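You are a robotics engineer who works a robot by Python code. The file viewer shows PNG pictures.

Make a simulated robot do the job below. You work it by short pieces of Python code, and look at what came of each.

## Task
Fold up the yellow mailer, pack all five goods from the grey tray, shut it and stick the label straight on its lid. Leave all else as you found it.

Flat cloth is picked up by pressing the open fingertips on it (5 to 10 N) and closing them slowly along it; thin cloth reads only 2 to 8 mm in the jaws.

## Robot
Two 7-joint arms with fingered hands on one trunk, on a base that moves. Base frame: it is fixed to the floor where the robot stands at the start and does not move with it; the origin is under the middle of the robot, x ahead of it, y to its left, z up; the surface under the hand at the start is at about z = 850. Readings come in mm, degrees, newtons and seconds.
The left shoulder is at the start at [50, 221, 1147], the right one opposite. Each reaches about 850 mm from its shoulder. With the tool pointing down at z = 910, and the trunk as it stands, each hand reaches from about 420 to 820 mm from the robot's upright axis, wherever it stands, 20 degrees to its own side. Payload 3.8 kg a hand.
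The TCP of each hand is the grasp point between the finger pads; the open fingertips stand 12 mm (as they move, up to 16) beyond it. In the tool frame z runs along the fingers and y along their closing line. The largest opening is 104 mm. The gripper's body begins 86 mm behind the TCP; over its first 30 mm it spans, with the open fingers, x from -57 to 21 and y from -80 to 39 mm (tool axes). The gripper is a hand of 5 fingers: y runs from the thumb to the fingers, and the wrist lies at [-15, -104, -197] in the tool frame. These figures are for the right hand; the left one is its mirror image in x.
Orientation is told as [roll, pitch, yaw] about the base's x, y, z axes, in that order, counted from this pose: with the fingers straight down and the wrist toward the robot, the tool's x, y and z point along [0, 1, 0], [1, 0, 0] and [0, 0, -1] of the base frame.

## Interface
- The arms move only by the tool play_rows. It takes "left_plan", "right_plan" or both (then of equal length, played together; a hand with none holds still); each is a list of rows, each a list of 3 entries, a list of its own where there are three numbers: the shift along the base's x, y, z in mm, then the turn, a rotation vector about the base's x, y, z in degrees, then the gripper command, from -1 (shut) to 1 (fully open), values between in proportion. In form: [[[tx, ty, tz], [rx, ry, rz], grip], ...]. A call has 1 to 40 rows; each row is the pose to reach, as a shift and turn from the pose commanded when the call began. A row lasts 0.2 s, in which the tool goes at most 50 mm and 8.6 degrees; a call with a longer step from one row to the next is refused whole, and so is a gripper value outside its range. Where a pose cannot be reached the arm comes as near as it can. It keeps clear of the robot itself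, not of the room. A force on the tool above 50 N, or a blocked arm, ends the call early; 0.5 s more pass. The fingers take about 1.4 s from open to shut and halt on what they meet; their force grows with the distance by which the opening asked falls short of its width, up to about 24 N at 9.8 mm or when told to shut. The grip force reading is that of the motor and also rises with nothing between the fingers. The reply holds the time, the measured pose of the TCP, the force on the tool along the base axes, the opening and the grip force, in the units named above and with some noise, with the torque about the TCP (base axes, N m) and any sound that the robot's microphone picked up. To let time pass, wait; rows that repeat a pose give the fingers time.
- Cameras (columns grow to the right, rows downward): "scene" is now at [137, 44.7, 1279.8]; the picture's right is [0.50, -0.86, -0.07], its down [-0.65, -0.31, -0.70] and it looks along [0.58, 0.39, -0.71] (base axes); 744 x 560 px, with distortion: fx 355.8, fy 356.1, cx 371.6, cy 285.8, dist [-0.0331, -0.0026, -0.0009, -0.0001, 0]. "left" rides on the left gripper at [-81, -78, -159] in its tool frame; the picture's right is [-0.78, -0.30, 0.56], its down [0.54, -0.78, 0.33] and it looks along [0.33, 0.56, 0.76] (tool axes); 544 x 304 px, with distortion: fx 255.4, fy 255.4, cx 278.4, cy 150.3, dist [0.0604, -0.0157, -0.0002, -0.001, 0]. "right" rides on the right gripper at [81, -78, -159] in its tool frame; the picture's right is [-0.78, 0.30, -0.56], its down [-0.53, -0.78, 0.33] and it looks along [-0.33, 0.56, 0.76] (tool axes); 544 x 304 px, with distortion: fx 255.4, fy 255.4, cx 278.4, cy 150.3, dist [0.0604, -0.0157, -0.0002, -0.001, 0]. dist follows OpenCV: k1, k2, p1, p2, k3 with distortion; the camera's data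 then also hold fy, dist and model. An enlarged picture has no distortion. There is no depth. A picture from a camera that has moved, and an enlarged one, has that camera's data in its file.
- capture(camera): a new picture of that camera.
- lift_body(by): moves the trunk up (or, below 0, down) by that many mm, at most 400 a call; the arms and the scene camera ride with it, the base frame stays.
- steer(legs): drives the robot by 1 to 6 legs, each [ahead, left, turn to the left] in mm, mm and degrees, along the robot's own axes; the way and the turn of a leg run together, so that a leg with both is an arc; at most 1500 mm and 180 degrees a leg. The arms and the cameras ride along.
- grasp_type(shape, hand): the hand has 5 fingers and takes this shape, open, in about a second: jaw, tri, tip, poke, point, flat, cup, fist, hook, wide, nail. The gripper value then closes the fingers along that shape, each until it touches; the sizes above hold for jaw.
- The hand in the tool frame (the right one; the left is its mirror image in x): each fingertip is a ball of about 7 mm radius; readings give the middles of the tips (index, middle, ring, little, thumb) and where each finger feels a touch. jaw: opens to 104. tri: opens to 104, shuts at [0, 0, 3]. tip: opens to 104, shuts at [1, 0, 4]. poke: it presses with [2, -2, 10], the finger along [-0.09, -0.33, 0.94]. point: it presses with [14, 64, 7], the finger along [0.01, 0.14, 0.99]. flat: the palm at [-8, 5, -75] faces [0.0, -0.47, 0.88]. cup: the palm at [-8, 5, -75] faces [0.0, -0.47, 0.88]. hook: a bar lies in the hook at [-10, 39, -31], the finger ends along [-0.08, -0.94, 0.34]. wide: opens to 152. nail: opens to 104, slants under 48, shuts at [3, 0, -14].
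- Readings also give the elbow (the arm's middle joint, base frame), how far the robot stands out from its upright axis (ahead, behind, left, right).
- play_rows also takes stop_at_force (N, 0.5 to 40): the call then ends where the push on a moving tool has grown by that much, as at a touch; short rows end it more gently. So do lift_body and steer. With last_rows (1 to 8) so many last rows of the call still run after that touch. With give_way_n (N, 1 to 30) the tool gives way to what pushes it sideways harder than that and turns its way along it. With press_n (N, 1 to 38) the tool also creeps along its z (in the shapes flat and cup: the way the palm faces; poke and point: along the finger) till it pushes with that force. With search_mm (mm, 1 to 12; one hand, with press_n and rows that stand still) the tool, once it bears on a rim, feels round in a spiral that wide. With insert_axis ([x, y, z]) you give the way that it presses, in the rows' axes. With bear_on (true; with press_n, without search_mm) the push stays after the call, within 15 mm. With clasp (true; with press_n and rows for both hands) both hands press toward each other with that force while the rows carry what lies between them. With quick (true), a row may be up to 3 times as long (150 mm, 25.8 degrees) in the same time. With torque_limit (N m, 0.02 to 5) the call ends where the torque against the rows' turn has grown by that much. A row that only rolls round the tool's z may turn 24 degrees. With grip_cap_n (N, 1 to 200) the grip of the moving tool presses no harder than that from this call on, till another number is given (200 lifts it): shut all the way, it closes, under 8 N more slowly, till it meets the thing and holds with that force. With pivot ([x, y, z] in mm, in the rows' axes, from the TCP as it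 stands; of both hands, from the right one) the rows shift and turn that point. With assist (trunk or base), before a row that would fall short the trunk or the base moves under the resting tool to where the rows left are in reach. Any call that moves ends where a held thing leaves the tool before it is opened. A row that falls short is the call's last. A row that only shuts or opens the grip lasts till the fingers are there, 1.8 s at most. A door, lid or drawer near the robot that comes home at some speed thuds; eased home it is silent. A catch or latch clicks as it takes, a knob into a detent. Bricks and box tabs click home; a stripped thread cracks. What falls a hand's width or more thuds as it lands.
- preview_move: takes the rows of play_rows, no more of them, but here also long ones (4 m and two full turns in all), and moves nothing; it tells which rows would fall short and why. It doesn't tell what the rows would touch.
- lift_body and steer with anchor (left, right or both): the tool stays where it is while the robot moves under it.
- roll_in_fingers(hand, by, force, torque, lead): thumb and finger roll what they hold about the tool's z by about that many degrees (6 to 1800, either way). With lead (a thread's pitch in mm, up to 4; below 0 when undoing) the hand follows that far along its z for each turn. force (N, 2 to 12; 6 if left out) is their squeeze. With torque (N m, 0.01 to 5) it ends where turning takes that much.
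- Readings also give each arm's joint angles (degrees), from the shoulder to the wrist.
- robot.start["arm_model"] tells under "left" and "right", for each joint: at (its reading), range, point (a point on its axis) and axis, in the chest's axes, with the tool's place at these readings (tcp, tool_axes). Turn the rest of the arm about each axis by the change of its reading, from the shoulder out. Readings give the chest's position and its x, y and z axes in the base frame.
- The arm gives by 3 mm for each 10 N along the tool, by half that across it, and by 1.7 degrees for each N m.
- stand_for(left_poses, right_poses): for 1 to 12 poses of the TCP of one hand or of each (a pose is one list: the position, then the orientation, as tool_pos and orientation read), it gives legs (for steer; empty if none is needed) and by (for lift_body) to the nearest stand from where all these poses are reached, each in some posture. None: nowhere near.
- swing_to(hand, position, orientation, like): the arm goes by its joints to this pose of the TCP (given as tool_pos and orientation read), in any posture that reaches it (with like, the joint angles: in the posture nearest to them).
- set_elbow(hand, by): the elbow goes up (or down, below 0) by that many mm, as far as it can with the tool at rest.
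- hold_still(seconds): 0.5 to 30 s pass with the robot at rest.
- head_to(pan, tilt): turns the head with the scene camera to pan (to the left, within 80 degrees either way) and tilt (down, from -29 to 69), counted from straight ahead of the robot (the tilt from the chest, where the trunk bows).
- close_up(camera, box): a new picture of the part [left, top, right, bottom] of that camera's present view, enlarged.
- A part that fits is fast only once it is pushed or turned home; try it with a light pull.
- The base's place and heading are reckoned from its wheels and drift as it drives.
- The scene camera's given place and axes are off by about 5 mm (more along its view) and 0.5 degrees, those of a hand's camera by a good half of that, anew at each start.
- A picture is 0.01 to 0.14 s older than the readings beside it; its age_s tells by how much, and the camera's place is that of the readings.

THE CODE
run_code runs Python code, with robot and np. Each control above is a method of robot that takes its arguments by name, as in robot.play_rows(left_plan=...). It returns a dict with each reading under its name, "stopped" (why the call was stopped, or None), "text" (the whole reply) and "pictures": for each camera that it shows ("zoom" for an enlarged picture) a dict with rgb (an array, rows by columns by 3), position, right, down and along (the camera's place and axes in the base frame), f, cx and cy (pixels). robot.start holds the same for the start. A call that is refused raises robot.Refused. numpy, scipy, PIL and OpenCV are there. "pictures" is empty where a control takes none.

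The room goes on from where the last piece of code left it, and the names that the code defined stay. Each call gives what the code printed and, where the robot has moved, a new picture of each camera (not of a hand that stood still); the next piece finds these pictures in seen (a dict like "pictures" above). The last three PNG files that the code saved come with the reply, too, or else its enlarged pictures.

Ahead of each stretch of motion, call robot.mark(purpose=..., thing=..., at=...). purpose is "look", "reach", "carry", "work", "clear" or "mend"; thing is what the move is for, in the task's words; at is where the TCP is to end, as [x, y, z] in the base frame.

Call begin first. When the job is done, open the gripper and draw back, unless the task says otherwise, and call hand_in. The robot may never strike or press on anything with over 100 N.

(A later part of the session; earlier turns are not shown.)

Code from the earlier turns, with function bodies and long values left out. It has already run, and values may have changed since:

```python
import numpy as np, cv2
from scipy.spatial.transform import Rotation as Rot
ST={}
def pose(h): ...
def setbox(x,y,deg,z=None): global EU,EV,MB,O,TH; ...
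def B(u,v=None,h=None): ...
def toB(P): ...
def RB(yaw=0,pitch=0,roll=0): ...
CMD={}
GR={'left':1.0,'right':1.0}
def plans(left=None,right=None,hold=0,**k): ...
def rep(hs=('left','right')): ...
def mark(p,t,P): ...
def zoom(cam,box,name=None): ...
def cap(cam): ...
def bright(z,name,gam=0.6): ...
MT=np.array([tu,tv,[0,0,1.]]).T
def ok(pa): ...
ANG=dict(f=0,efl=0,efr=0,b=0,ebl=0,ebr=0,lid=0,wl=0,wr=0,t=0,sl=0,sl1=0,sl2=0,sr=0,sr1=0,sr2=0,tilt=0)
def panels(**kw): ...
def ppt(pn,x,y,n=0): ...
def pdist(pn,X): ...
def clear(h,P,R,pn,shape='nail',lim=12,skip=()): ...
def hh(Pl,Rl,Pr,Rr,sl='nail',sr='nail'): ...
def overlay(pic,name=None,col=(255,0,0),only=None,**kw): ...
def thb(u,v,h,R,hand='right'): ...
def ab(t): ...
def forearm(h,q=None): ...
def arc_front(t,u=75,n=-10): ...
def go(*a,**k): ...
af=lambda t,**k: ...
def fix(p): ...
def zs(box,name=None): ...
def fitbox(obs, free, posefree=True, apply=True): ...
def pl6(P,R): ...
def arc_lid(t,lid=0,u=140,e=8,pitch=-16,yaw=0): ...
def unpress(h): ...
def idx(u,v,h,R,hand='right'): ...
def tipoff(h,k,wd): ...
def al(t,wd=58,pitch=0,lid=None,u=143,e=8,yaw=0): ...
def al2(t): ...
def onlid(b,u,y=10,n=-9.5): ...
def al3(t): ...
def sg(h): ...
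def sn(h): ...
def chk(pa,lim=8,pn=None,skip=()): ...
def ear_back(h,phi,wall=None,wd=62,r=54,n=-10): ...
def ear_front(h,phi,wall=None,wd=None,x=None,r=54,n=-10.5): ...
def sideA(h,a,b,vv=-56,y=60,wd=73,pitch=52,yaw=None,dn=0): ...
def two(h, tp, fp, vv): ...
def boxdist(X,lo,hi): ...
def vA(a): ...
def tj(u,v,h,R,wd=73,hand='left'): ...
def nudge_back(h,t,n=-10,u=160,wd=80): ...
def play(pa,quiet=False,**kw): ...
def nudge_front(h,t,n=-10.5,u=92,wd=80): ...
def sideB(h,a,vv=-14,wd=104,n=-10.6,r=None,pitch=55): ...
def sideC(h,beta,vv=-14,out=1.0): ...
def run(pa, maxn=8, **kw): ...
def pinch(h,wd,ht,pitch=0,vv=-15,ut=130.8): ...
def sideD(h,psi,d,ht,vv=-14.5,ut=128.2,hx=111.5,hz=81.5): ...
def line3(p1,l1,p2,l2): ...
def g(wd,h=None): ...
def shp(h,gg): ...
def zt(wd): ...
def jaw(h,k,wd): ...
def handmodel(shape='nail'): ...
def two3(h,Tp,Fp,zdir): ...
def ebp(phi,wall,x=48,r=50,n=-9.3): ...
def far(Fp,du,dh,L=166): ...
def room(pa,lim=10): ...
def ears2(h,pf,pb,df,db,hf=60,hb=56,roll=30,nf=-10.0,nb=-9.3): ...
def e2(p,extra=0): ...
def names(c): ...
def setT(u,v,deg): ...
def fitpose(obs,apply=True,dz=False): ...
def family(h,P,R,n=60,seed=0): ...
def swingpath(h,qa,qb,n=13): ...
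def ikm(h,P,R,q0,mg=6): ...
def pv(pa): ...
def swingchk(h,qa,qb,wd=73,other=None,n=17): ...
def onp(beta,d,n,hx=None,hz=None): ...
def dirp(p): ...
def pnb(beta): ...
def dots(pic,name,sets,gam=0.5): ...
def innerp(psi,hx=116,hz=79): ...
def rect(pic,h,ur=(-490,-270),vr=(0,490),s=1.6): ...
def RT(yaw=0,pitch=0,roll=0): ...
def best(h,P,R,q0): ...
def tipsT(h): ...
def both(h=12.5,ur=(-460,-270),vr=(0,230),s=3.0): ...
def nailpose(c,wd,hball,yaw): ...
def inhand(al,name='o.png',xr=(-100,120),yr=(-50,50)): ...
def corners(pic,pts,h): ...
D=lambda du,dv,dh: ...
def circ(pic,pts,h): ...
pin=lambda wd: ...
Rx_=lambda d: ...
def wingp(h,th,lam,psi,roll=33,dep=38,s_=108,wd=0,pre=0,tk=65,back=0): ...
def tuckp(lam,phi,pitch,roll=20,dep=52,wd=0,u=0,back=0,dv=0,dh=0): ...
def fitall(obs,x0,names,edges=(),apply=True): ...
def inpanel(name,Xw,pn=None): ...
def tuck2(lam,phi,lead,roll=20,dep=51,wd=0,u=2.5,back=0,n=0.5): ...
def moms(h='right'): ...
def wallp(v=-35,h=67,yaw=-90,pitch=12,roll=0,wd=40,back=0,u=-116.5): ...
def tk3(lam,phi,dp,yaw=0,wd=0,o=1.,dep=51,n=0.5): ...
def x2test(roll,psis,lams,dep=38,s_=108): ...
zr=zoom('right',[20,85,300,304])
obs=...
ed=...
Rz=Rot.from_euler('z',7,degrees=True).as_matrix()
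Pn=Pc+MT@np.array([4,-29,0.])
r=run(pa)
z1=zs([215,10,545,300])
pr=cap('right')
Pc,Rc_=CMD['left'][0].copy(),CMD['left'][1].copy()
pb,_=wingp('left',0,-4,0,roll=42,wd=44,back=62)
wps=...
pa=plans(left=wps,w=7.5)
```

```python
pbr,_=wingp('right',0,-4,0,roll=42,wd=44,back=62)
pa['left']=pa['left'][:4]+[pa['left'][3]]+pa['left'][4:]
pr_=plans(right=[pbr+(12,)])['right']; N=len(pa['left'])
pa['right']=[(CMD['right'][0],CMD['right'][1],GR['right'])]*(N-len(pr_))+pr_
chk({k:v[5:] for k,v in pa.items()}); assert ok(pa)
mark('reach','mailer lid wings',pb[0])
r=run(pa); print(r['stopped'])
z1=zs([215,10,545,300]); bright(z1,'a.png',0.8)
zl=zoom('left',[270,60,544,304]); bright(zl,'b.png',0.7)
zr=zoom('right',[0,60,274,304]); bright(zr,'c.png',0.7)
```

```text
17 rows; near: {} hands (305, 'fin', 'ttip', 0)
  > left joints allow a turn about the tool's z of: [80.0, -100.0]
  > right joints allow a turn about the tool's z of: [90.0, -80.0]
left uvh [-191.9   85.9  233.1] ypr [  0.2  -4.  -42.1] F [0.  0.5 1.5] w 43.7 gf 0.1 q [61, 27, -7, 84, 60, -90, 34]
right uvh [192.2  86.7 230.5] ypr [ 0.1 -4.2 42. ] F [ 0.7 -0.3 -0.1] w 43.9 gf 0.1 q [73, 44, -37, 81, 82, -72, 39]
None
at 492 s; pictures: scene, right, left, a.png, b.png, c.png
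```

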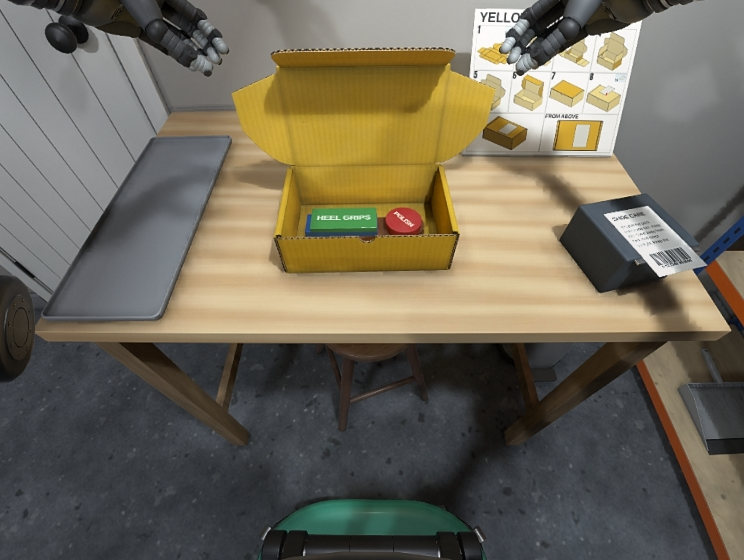

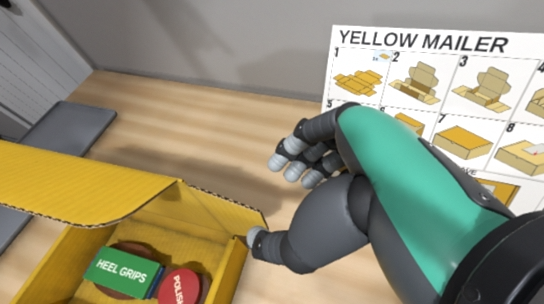

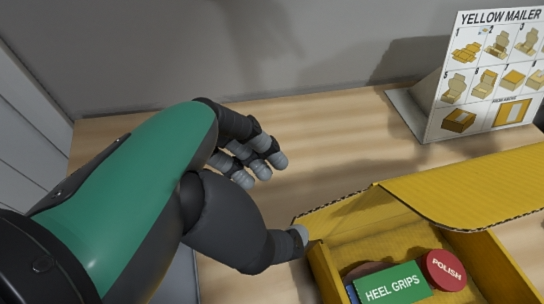

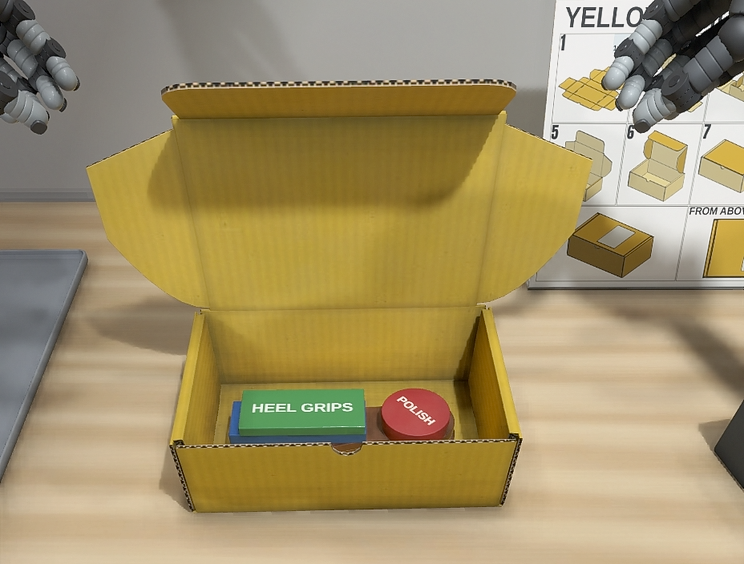

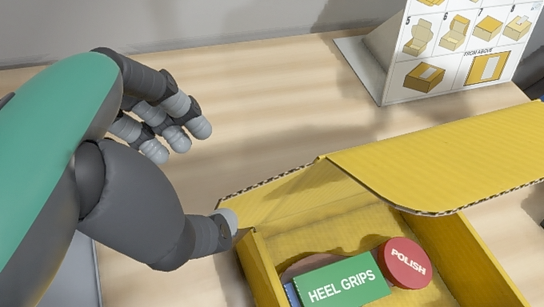

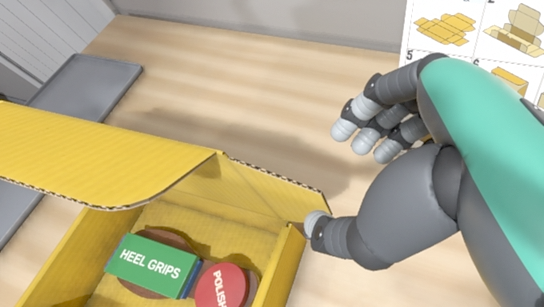

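```python
obs=[(z1,(191,511),(-121,-76,0)),(z1,(505,505),(121,-76,0)),(z1,(170,442),(-121,-76,79)),(z1,(522,436),(121,-76,79)),(z1,(492,309),(121,73,81)),(z1,(195,314),(-121,73,81)),
(z1,(172,116),('lid',-111,143.5)),(z1,(506,113),('lid',111,143.5)),(z1,(87,168),('wl',114,66)),(z1,(591,160),('wr',114,66)),
(zr,(221,152),('lid',111,143.5)),(zr,(324,193),('wr',114,66)),(zl,(321,156),('lid',-111,143.5)),(zl,(219,200),('wl',114,66))]
ed=[(zr,(40,186),('t',-90,69.5),('t',90,69.5)),(zl,(500,194),('t',-90,69.5),('t',90,69.5)),(z1,(250,85),('t',-90,69.5),('t',90,69.5)),(z1,(480,83),('t',-90,69.5),('t',90,69.5))]
x=fitall(obs,[-4,58,0,0],['lid','t','wl','wr'],ed)
def wing2(h,th,lam,lead,roll=42,dep=38,s_=108,wd=0,pre=0,inw=0,back=0,mix=0.5):
    # lead: how far the hand is turned ahead of the wing
    s=sg(h); pn=panels(lid=lam,wl=th,wr=th,b=90)
    c=np.array(ppt(pn['w'+sn(h)],s_,dep,-1.1),float)-pre*(Rx_(lam)@np.array([0,0,1.]))-np.array([s*inw,0,0])
    R_=MB@Rx_(lam)@MB.T@RB(-s*(th+lead),0,s*roll)
    return (B(*c)-R_@np.array([0,0,3.+back]),R_,g(wd))
seq=[(0,-4,4),(8,-4,12),(25,-4,14),(50,-4,4),(75,-3,-13),(98,-2,-32),(98,20,-32),(97,42,-31)]
for th,lam,ld in seq:
    pn=panels(lid=lam,wl=th,wr=th); o=[]
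    for h in ('left','right'):
        p=wing2(h,th,lam,ld); o.append(p)
    print((th,lam,ld),toB(o[1][0]).round(0),{k:v for k,v in clear('right',*o[1][:2],pn,shape=shp('right',-1),lim=10).items() if k[1]!='wr'},hh(*o[0][:2],*o[1][:2],shp('left',-1),shp('right',-1)))
pa=plans(left=[wing2('left',*s) for s in seq],right=[wing2('right',*s) for s in seq],w=8,v=30); print(len(pa['left']),ok(pa))
```

```text
pose [ -5.3 181.4   2. ] {'lid': np.float64(-3.5), 't': np.float64(58.8), 'wl': np.float64(0.9), 'wr': np.float64(0.1)} res [2.9, 2.2, -3.7, 1.5, 1.9, 0.9, -1.4, 0.1, -2.3, -3.7, 0.8, -3.6, 0.3, 2.1, -0.0, 1.1, 0.1, -0.2, -0.1, 0.3, 4.4, 0.6, -0.3, -0.2, -4.1, 1.1, 0.6, -0.1, -1.0, 2.3, -0.4, 0.1]
(0, -4, 4) [150.  83. 187.] {} (273, 'itip', 'itip')
(8, -4, 12) [150.  77. 188.] {} (276, 'ttip', 'ttip')
(25, -4, 14) [146.  66. 189.] {} (204, 'cam', 'cam')
(50, -4, 4) [136.  52. 190.] {} (128, 'cam', 'cam')
(75, -3, -13) [122.  42. 190.] {} (72, 'cam', 'cam')
(98, -2, -32) [107.  39. 189.] {} (29, 'cam', 'cam')
(98, 20, -32) [107.  -0. 168.] {} (29, 'cam', 'cam')
(97, 42, -31) [107. -29. 133.] {} (30, 'cam', 'cam')
18 True
at 492 s; pictures: scene
```

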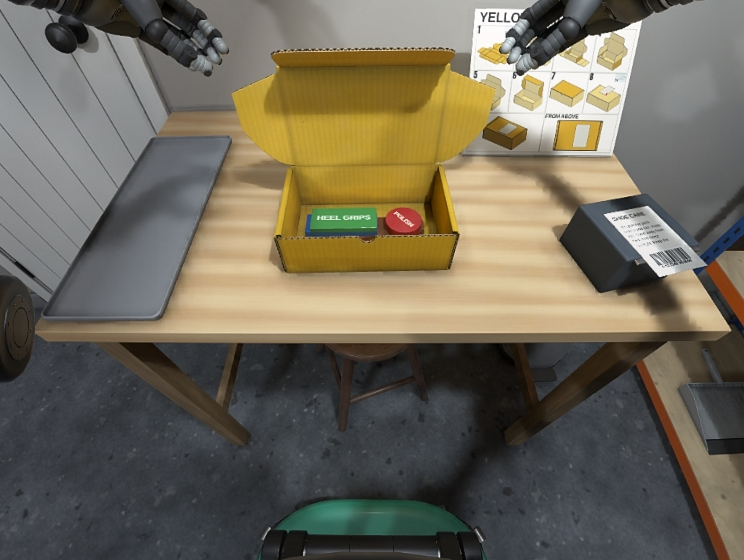

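```python
S_=106
pg={h:wing2(h,0.5,-3.5,4,s_=S_,wd=36) for h in ('left','right')}
pa=plans(left=[pg['left']+(16,)],right=[pg['right']+(16,)]); chk(pa); assert ok(pa)
mark('reach','mailer lid wings',pg['right'][0])
r=play(pa,quiet=True)
pa=plans(left=[pg['left'][:2]+(-1,)],right=[pg['right'][:2]+(-1,)],hold=2)
r=run(pa); print(r['stopped'])
z1=zs([215,10,545,300]); overlay(z1,'a.png')
```

```text
6 rows; near: {} hands (276, 'itip', 'itip', 5)
  > left joints allow a turn about the tool's z of: [100.0, -110.0]
  > right joints allow a turn about the tool's z of: [110.0, -90.0]
  > left_mean force: [0.25, -0.07, -0.02]
  > left_touch: [[-5.9, 0.7, 4.0], [11.1, 0.1, 2.7], [26.7, -1.4, -0.2], -, [-0.9, -1.9, 2.5]]
  > right_mean force: [0.09, 0.19, 0.04]
  > right_touch: [[5.9, 2.1, 2.4], [-11.2, 0.9, 3.3], [-28.0, 1.2, -0.8], -, [1.0, -0.6, 1.3]]
  > left joints allow a turn about the tool's z of: [100.0, -110.0]
  > right joints allow a turn about the tool's z of: [110.0, -90.0]
left uvh [-151.7   81.1  186.8] ypr [  4.6  -3.5 -41.8] F [0.9 0.  0.8] w 0.2 gf 23.9 q [52, 25, -10, 93, 52, -84, 42]
right uvh [152.2  80.3 184.1] ypr [-4.2 -3.7 41.8] F [-1.5  0.7 -0.2] w 3.4 gf 24.1 q [66, 43, -40, 89, 74, -65, 48]
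None
at 497 s; pictures: scene, right, left, a.png
```

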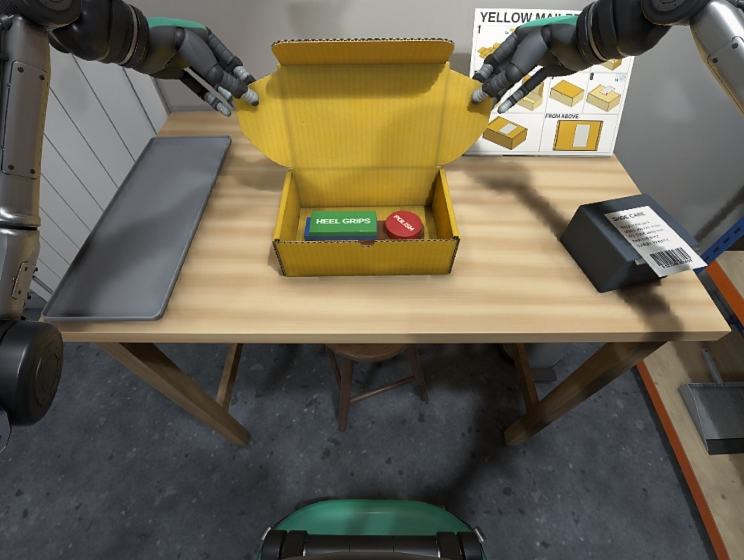

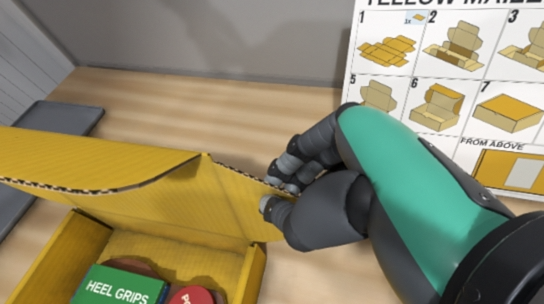

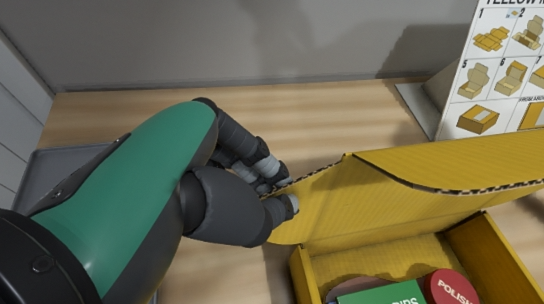

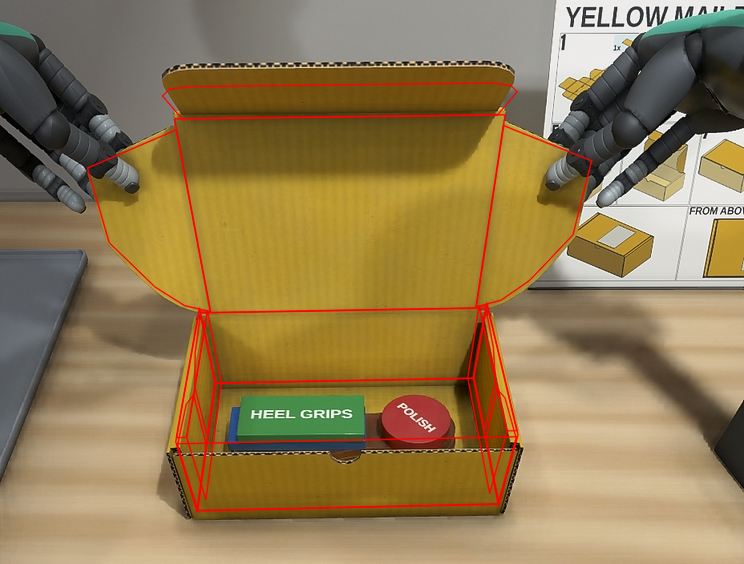

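```python
bright(z1,'a.png',0.8)
zl=zoom('left',[230,130,544,304]); bright(zl,'b.png',0.6)
zr=zoom('right',[0,130,314,304]); bright(zr,'c.png',0.6)
```

```text
at 497 s; pictures: a.png, b.png, c.png
```

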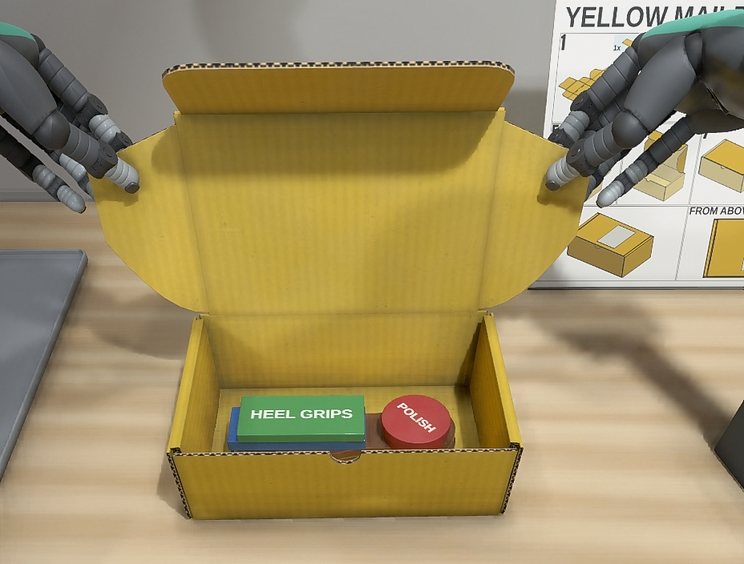

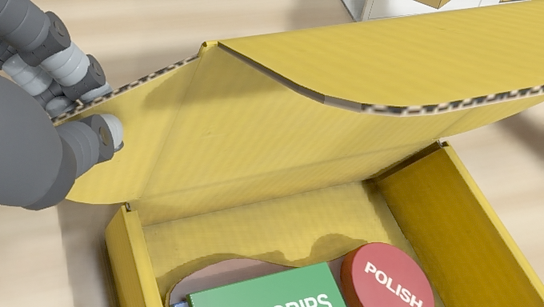

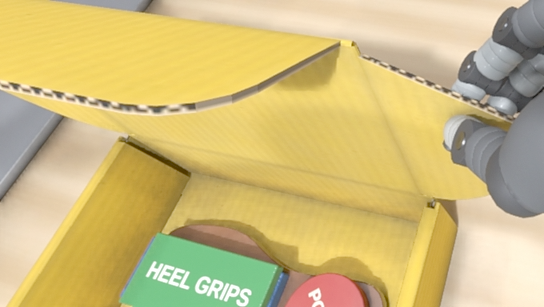

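```python
obs=[(z1,(188,518),(-121,-76,0)),(z1,(505,514),(121,-76,0)),(z1,(167,451),(-121,-76,79)),(z1,(522,446),(121,-76,79)),(z1,(492,313),(121,73,81)),(z1,(194,318),(-121,73,81)),
(z1,(175,111),('lid',-111,143.5)),(z1,(504,109),('lid',111,143.5)),(z1,(108,242),('wl',61,66)),(z1,(575,236),('wr',61,66)),
(zr,(352,43),('lid',111,143.5)),(zl,(205,44),('lid',-111,143.5)),(zr,(438,201),(121,73,81)),(zl,(122,206),(-121,73,81)),(zr,(121,138),(-121,73,81)),(zl,(444,144),(121,73,81))]
ed=[(zr,(60,97),('t',-90,69.5),('t',90,69.5)),(zl,(500,98),('t',-90,69.5),('t',90,69.5)),(z1,(250,67),('t',-90,69.5),('t',90,69.5)),(z1,(480,65),('t',-90,69.5),('t',90,69.5))]
x=fitall(obs,[-4,58,0,0],['lid','t','wl','wr'],ed)
for h in ('left','right'):
    P,R=pose(h); print(h,[inpanel('w'+sn(h),P+R@np.array(t)).round(1) for t in ST[h+'_fingertips']], inpanel('w'+sn(h),P+R@np.array([0,0,3.])).round(1), inpanel('w'+sn(h),CMD[h][0]+R@np.array([0,0,3.])).round(1))
    print(MB.T@ST[h+'_mean force'],MB.T@ST[h+'_wrist_torque']*1000)
overlay(z1,'a.png')
```

```text
pose [ -5.7 174.1   1.6] {'lid': np.float64(-8.9), 't': np.float64(57.9), 'wl': np.float64(0.2), 'wr': np.float64(-0.1)} res [3.3, 1.8, -3.5, 0.8, 1.9, -0.6, -1.0, -0.9, -1.0, -1.9, 0.8, -2.9, -0.5, 4.2, 0.5, 3.3, 0.9, 0.5, -1.8, 0.9, 3.0, 1.5, -2.9, 1.9, -0.5, 2.4, 0.8, 0.0, -2.1, -2.0, 1.1, -1.5, 0.9, 0.5, -0.7, -0.8]
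left [array([111. ,  35.7,  -0.9]), array([101.1,  48.2,  -2. ]), array([90.9, 62.3,  0.4]), array([89.6, 82.1,  4.6]), array([108.3,  39.8,  11.3])] [107.8  39.7   3.8] [106.6  38.    3. ]
[ 0.1  0.2 -0. ] [ 85.2   5.8 -30. ]
right [array([110.1,  35.8,  -2.7]), array([97.8, 48.1, -4.6]), array([90.4, 63.4, -3.5]), array([87.7, 82.6, -0.8]), array([106.8,  40.4,   8.4])] [105.3  40.2   2.3] [106.9  38.    1.2]
[-0.2  0.1  0. ] [55.5 46.  70. ]
at 497 s; pictures: a.png
```

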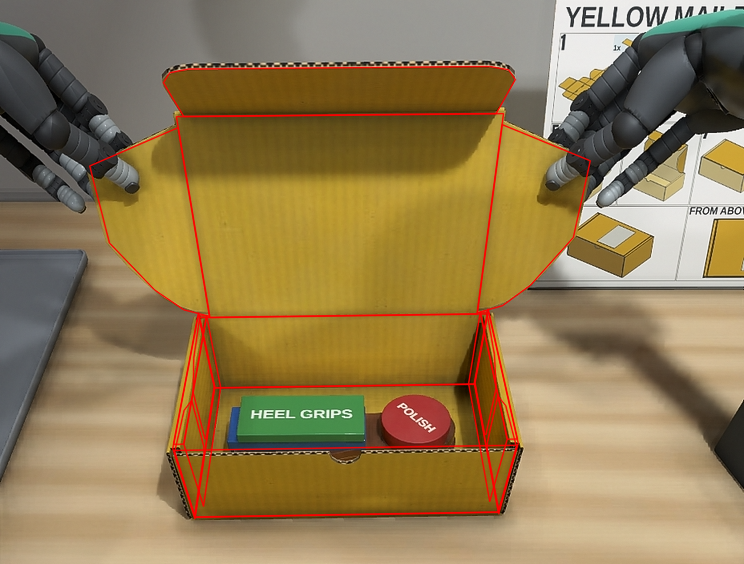

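```python
def wing3(h,th,lam,lead,tilt=0,roll=42,dep=39,s_=107,wd=0,pre=0,inw=0,n=1.5):
    s=sg(h); pn=panels(lid=lam,wl=th,wr=th,b=90)
    c=np.array(ppt(pn['w'+sn(h)],s_,dep,n),float)-pre*(Rx_(lam)@np.array([0,0,1.]))-np.array([s*inw,0,0])
    R_=MB@Rx_(lam+tilt)@MB.T@RB(-s*(th+lead),0,s*roll)
    return (B(*c)-R_@np.array([0,0,3.]),R_,g(wd))
for h in ('left','right'): print(toB(CMD[h][0]).round(1),toB(wing3(h,0,-8.9,4.5,5.4)[0]).round(1))
seq=[dict(th=8,lam=-8,lead=10,tilt=6,pre=1.5,inw=1),dict(th=25,lam=-7,lead=12,tilt=6,pre=2,inw=2.5),dict(th=50,lam=-6,lead=3,tilt=4,pre=2,inw=2.5)]
pa=plans(left=[wing3('left',**s)+(7,) for s in seq],right=[wing3('right',**s)+(7,) for s in seq],w=5,hold=2); assert ok(pa); print(len(pa['left']))
mark('work','mailer lid wings',pa['right'][-1][0])
r=run(pa); print(r['stopped'])
for h in ('left','right'): print(h,(MB.T@ST[h+'_mean force']).round(1),(MB.T@ST[h+'_wrist_torque']*1000).round(0))
ANG.update(lid=-6,wl=50,wr=50)
z1=zs([215,10,545,300]); overlay(z1,'a.png')
overlay(cap('left'),'b.png'); overlay(cap('right'),'c.png')
```

```text
[-150.    87.9  185.5] [-151.    89.6  185.7]
[150.   90.1 185.5] [151.   89.6 185.7]
14
  > left_mean force: [-0.1, 2.44, 0.97]
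  > left_touch: [[-6.3, 1.6, 3.7], [10.6, 0.4, 2.5], [27.1, -0.3, -0.1], -, [-0.5, -2.4, 1.8]]
  > right_mean force: [0.03, -1.27, 1.18]
  > right_touch: [[6.9, 1.9, 1.8], [-12.7, 0.2, 2.8], [-26.7, 0.3, -1.6], -, [0.1, -2.8, 1.3]]
  > left joints allow a turn about the tool's z of: [90.0, -20.0]
  > right joints allow a turn about the tool's z of: [70.0, -90.0]
left uvh [-136.    52.4  188.9] ypr [ 53.2  -1.2 -40.6] F [-2.8  0.   0.7] w 0.2 gf 24.1 q [47, 18, -24, 117, 2, -103, 92]
right uvh [135.3  51.7 187.2] ypr [-52.6  -1.1  40.4] F [ 2.2 -0.7  1. ] w 2.7 gf 23.8 q [66, 38, -49, 115, 25, -95, 115]
None
left [-2.4  0.6  1. ] [ 33.  74. -20.]
right [ 1.2 -0.3  1.2] [ 56. -58. 100.]
at 500 s; pictures: scene, right, left, a.png, b.png, c.png
```

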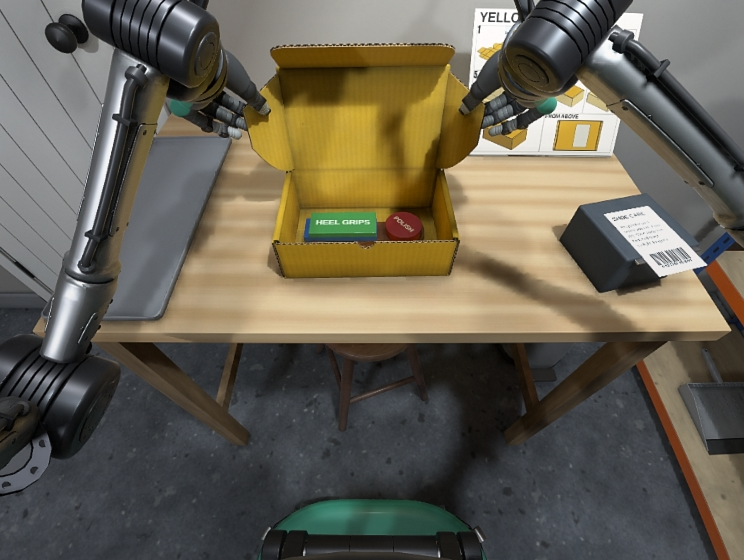

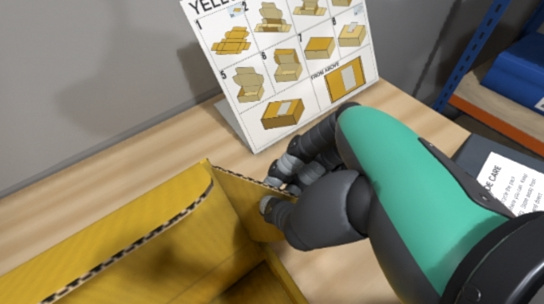

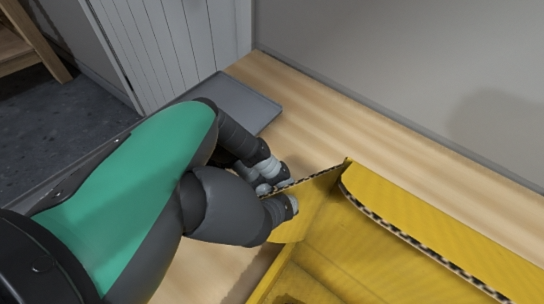

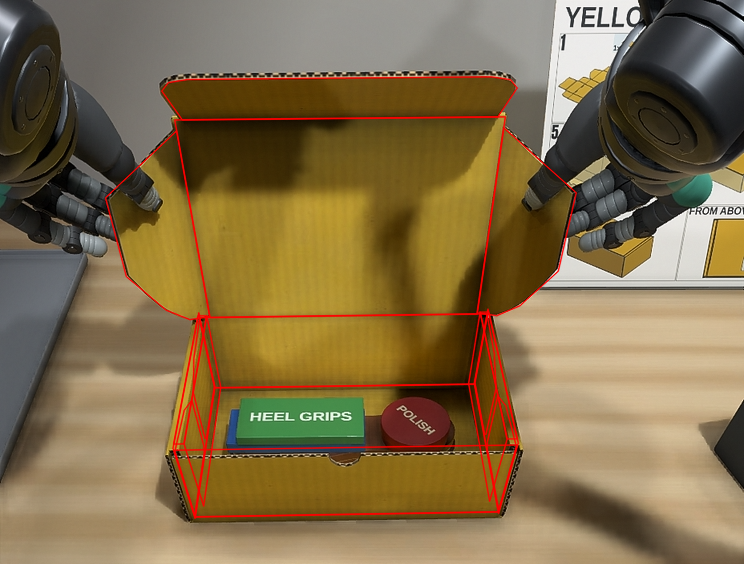

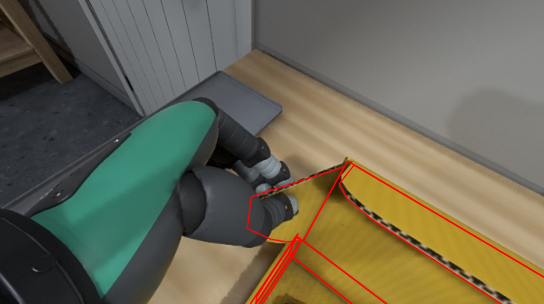

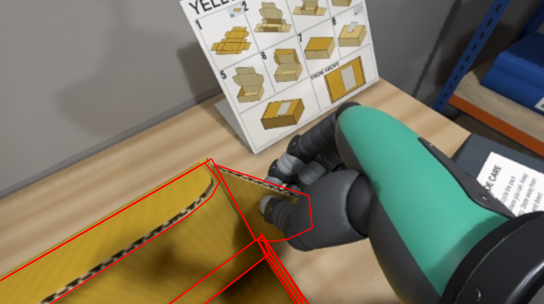

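```python
seq=[dict(th=72,lam=-5,lead=-12,tilt=4,pre=2,inw=2),dict(th=93,lam=-3,lead=-29,tilt=4,pre=2,inw=1.5)]
pa=plans(left=[wing3('left',**s)+(6,) for s in seq],right=[wing3('right',**s)+(6,) for s in seq],w=5,hold=2); assert ok(pa); print(len(pa['left']))
print(hh(*pa['left'][-1][:2],*pa['right'][-1][:2],shp('left',-1),shp('right',-1)))
r=run(pa,grip_cap_n=12); print(r['stopped'])
for h in ('left','right'): print(h,(MB.T@ST[h+'_mean force']).round(1),(MB.T@ST[h+'_wrist_torque']*1000).round(0))
ANG.update(lid=-3,wl=93,wr=93)
z1=zs([215,10,545,300]); overlay(z1,'a.png')
overlay(cap('left'),'b.png'); overlay(cap('right'),'c.png')
```

```text
9
(33, 'cam', 'cam')
  > left_mean force: [-1.68, 5.23, -0.88]
  > left_touch: [[-5.9, 4.0, 6.4], [9.4, 0.1, 4.8], -, -, [2.0, -2.6, 1.0]]
  > right_mean force: [1.65, -6.28, 2.21]
  > right_touch: [[7.7, 4.7, 4.4], [-8.1, 0.3, 8.7], -, -, [0.5, -4.2, -2.4]]
  > left joints allow a turn about the tool's z of: [110.0, -30.0]
  > right joints allow a turn about the tool's z of: [40.0, -120.0]
left uvh [-108.    37.1  189.3] ypr [ 64.4   0.4 -42.8] F [-5.7 -0.1 -0.1] w 0.2 gf 11.4 q [48, 13, -33, 117, -12, -110, 102]
right uvh [111.   38.6 186.5] ypr [-64.4   0.3  42.8] F [5.1 0.8 2.2] w 4.2 gf 11.6 q [68, 30, -55, 114, 14, -108, 127]
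None
left [-5.5 -0.1 -0.9] [-28. -23. 150.]
right [ 6.5 -0.2  2.2] [  35.  -21. -190.]
at 502 s; pictures: scene, right, left, a.png, b.png, c.png
```

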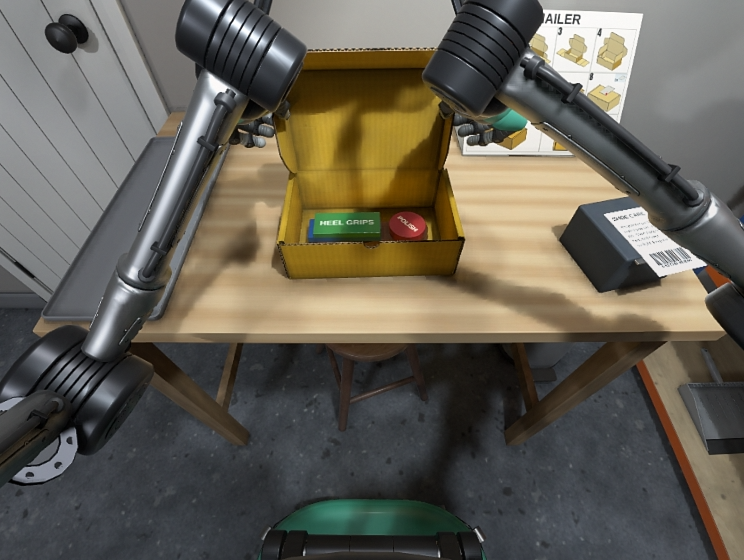

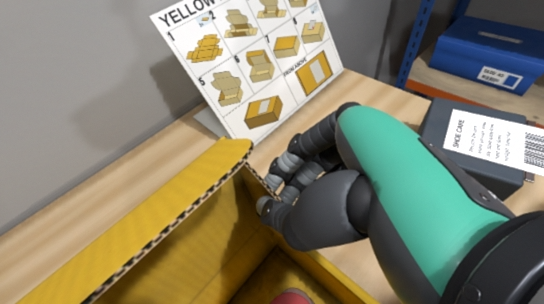

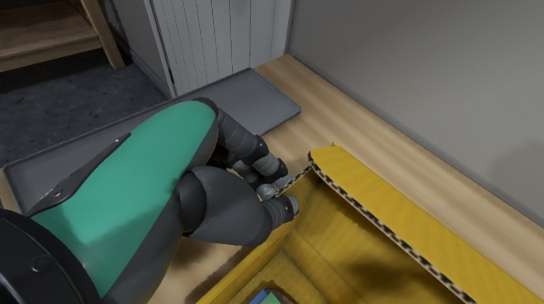

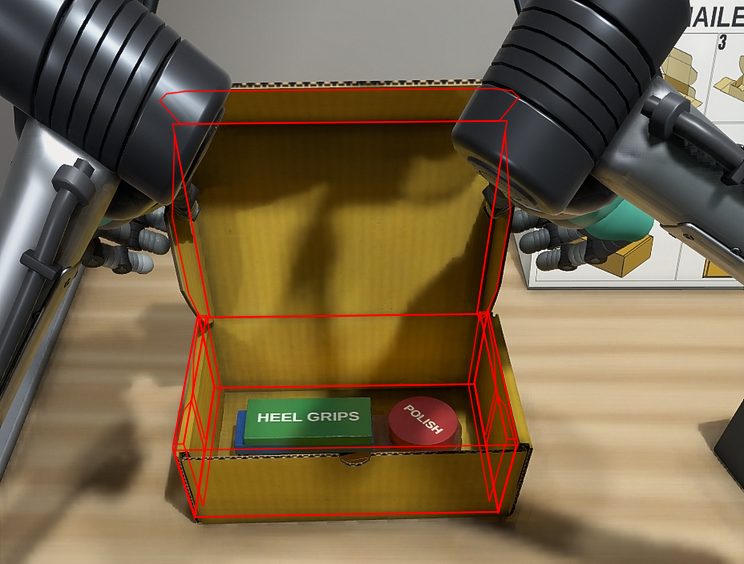

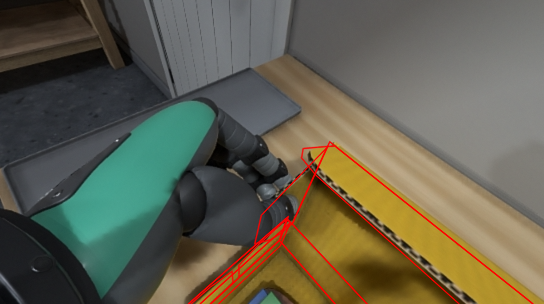

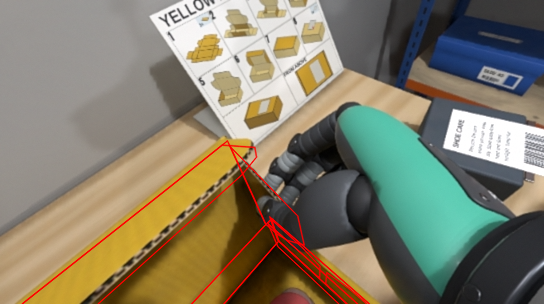

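```python
za=zs([255,95,365,205]); bright(za,'a.png',0.55)
zb=zs([380,95,490,205]); bright(zb,'b.png',0.55)
z1=zs([250,130,490,290]); bright(z1,'c.png',0.6)
```

```text
at 502 s; pictures: a.png, b.png, c.png
```

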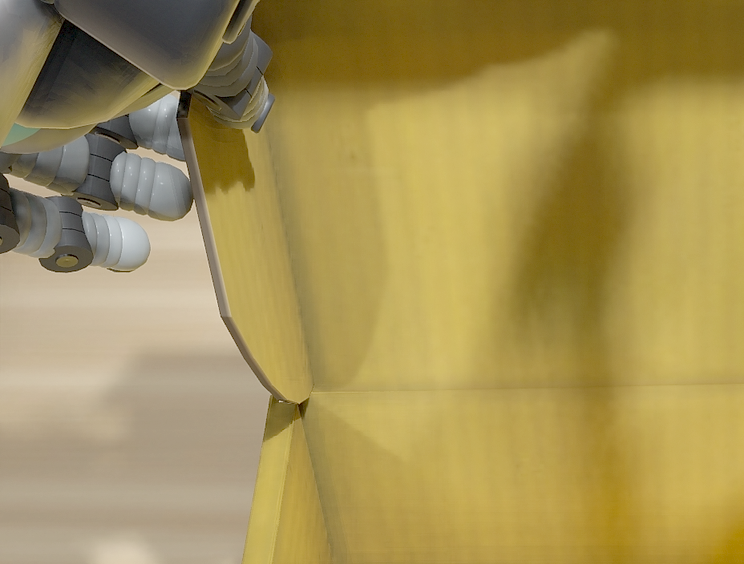

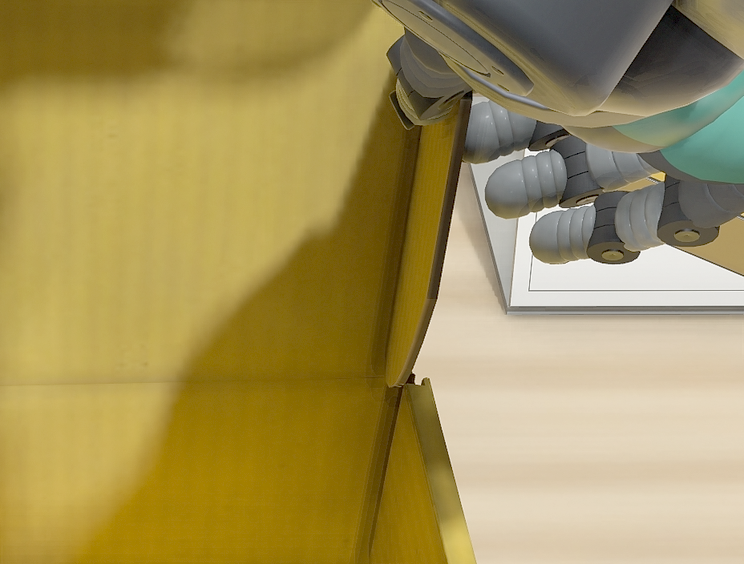

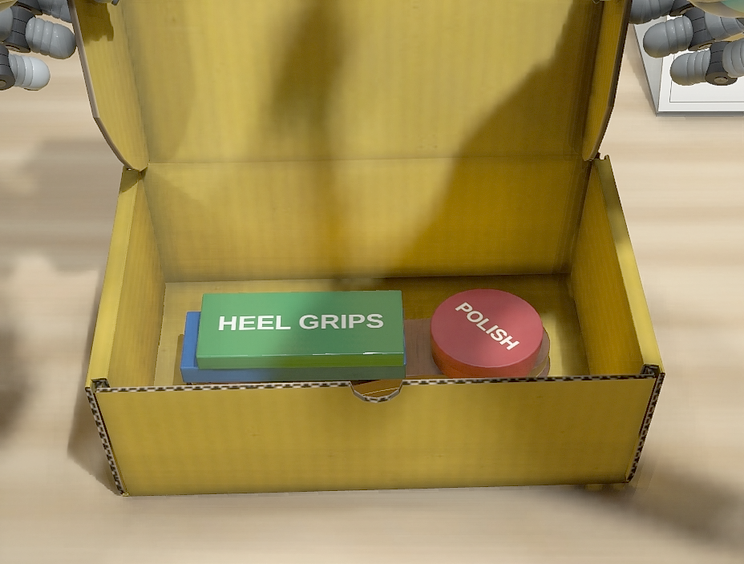

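```python
obs=[(z1,(121,496),(-122,-76,0)),(z1,(632,482),(122,-76,0)),(z1,(85,383),(-122,-76,79)),(z1,(664,369),(122,-76,79)),(z1,(608,156),(121,73,81)),(z1,(123,168),(-121,73,81)),
(za,(225,317),('wl',61,66,-1.1)),(za,(182,118),('wl',114,66,-1.1)),(zb,(431,298),('wr',61,66,-1.1)),(zb,(464,118),('wr',114,66,-1.1)),(za,(312,392),('lid',-108.5,0,0)),(zb,(386,380),('lid',108.5,0,0))]
x=fitall(obs,[-4,85,95],['lid','wl','wr'])
for h in ('left','right'):
    P,R=pose(h); print(h,[inpanel('w'+sn(h),P+R@np.array(t)).round(1) for t in ST[h+'_fingertips']], inpanel('w'+sn(h),P+R@np.array([0,0,3.])).round(1), inpanel('w'+sn(h),CMD[h][0]+R@np.array([0,0,3.])).round(1))
pn=panels(); print([np.round(ppt(pn['wl'],*e),1) for e in ((0,0,0),(0,0,-2.25),(61,66,-2.25))],[np.round(ppt(pn['wr'],*e),1) for e in ((0,0,0),(0,0,-2.25),(61,66,-2.25))])
overlay(za,'a.png'); overlay(zb,'b.png'); overlay(z1,'c.png')
```

```text
pose [  0.  170.9   2.2] {'lid': np.float64(-4.4), 'wl': np.float64(86.2), 'wr': np.float64(97.7)} res [0.6, 0.4, -1.9, 0.9, 0.9, 0.3, -0.6, 0.4, -0.8, -2.1, 1.1, -3.3, 0.2, 2.0, -0.2, -0.5, -0.4, 2.7, 0.3, -4.9, 1.5, 0.9, -1.1, 0.3]
left [array([109.6,  31.6,  -5.2]), array([99.3, 43.8, -8.2]), array([ 89.7,  57.5, -10.2]), array([ 85.5,  76.3, -17. ]), array([107.2,  41.2,   6.6])] [106.9  39.2   0.4] [104.4  36.7   2.4]
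right [array([107.7,  32.2,  -5.6]), array([96.8, 44.8, -7.8]), array([ 88. ,  55.4, -16.5]), array([ 82.9,  71.7, -26.6]), array([105.3,  44.8,   6.4])] [104.   40.3  -0.4] [104.2  40.1   4.8]
[array([-110. ,   74.5,   77.5]), array([-112.2,   74.6,   77.5]), array([-116.6,   13.7,  143.4])] [array([110. ,  74.5,  77.5]), array([112.2,  74.2,  77.5]), array([103.4,  13.7, 143.4])]
at 502 s; pictures: a.png, b.png, c.png
```

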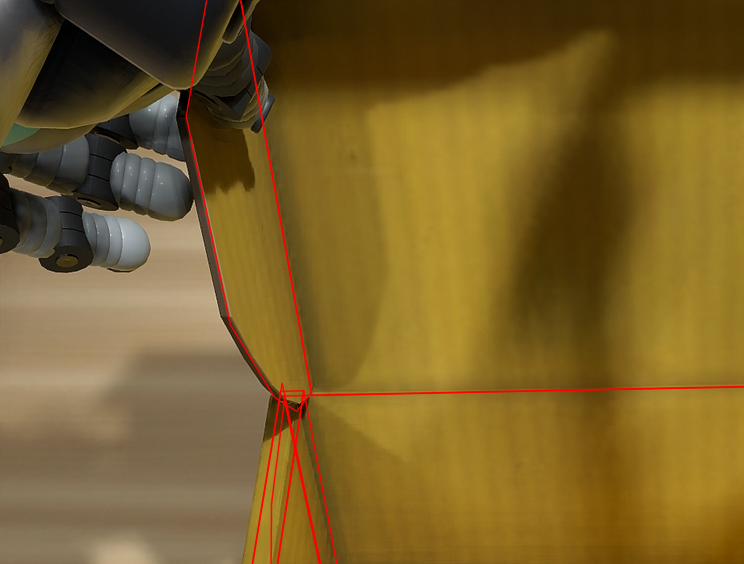

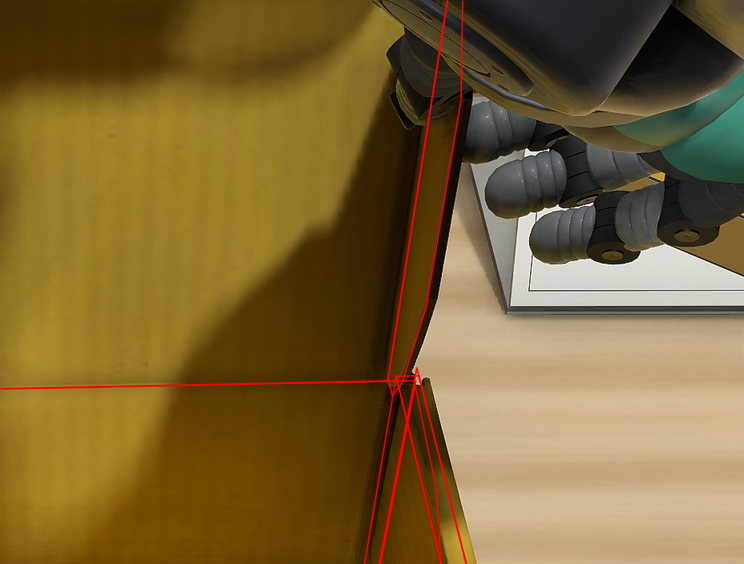

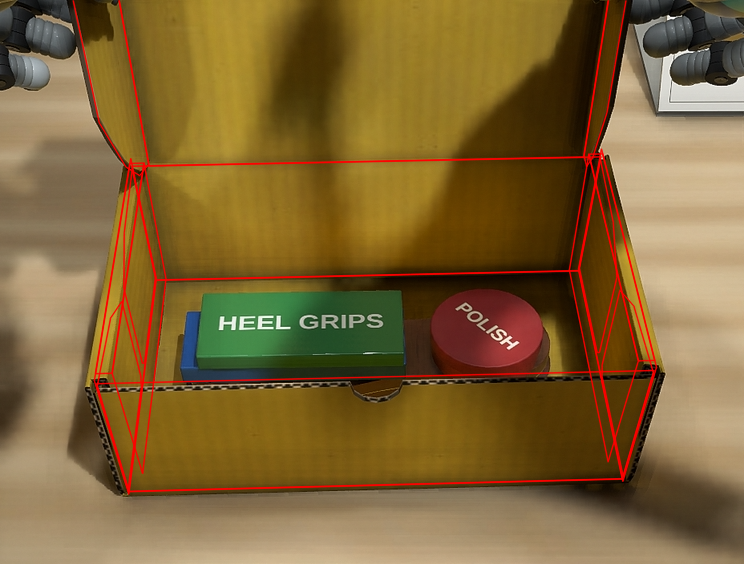

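```python
Pc,Rc_=CMD['left'][:2]
pa=plans(left=[(Pc+MB@np.array([5,0,-1.5]),Rc_,-1,3)],hold=2); assert ok(pa)
mark('work','mailer lid wings',pa['left'][-1][0])
r=run(pa,grip_cap_n=7); print(r['stopped']); rep(['right'])
for h in ('left','right'): print(h,(MB.T@ST[h+'_mean force']).round(1),(MB.T@ST[h+'_wrist_torque']*1000).round(0))
za=zs([255,95,365,205]); bright(za,'a.png',0.55)
zb=zs([380,95,490,205]); bright(zb,'b.png',0.55)
z1=zs([250,130,490,290]); overlay(z1,'c.png')
```

```text
> left_mean force: [-2.34, 5.9, 2.13]
  > left_touch: [[-7.6, 5.3, 6.5], [9.3, -1.2, 5.3], -, -, [1.3, -3.9, -0.1]]
  > right_mean force: [1.77, -6.3, 1.58]
  > right_touch: [[7.5, 5.3, 5.6], [-7.5, 1.6, 10.3], -, -, [0.2, -4.3, -2.4]]
  > left joints allow a turn about the tool's z of: [110.0, -30.0]
left uvh [-110.2   41.6  188.9] ypr [ 63.9   0.5 -42.7] F [-6.4 -0.8  2.2] w 0.2 gf 7.3 q [48, 13, -33, 116, -12, -110, 103]
None
right uvh [105.6  40.5 186.3] ypr [-65.2   0.4  42.6] F [6.1 0.3 1.6] w 4.4 gf 12.2 q [68, 30, -55, 114, 14, -108, 127]
left [-6.3 -0.5  2.1] [ 16. -15. 200.]
right [ 6.5 -0.2  1.6] [   0.    0. -210.]
at 503 s; pictures: scene, left, a.png, b.png, c.png
```

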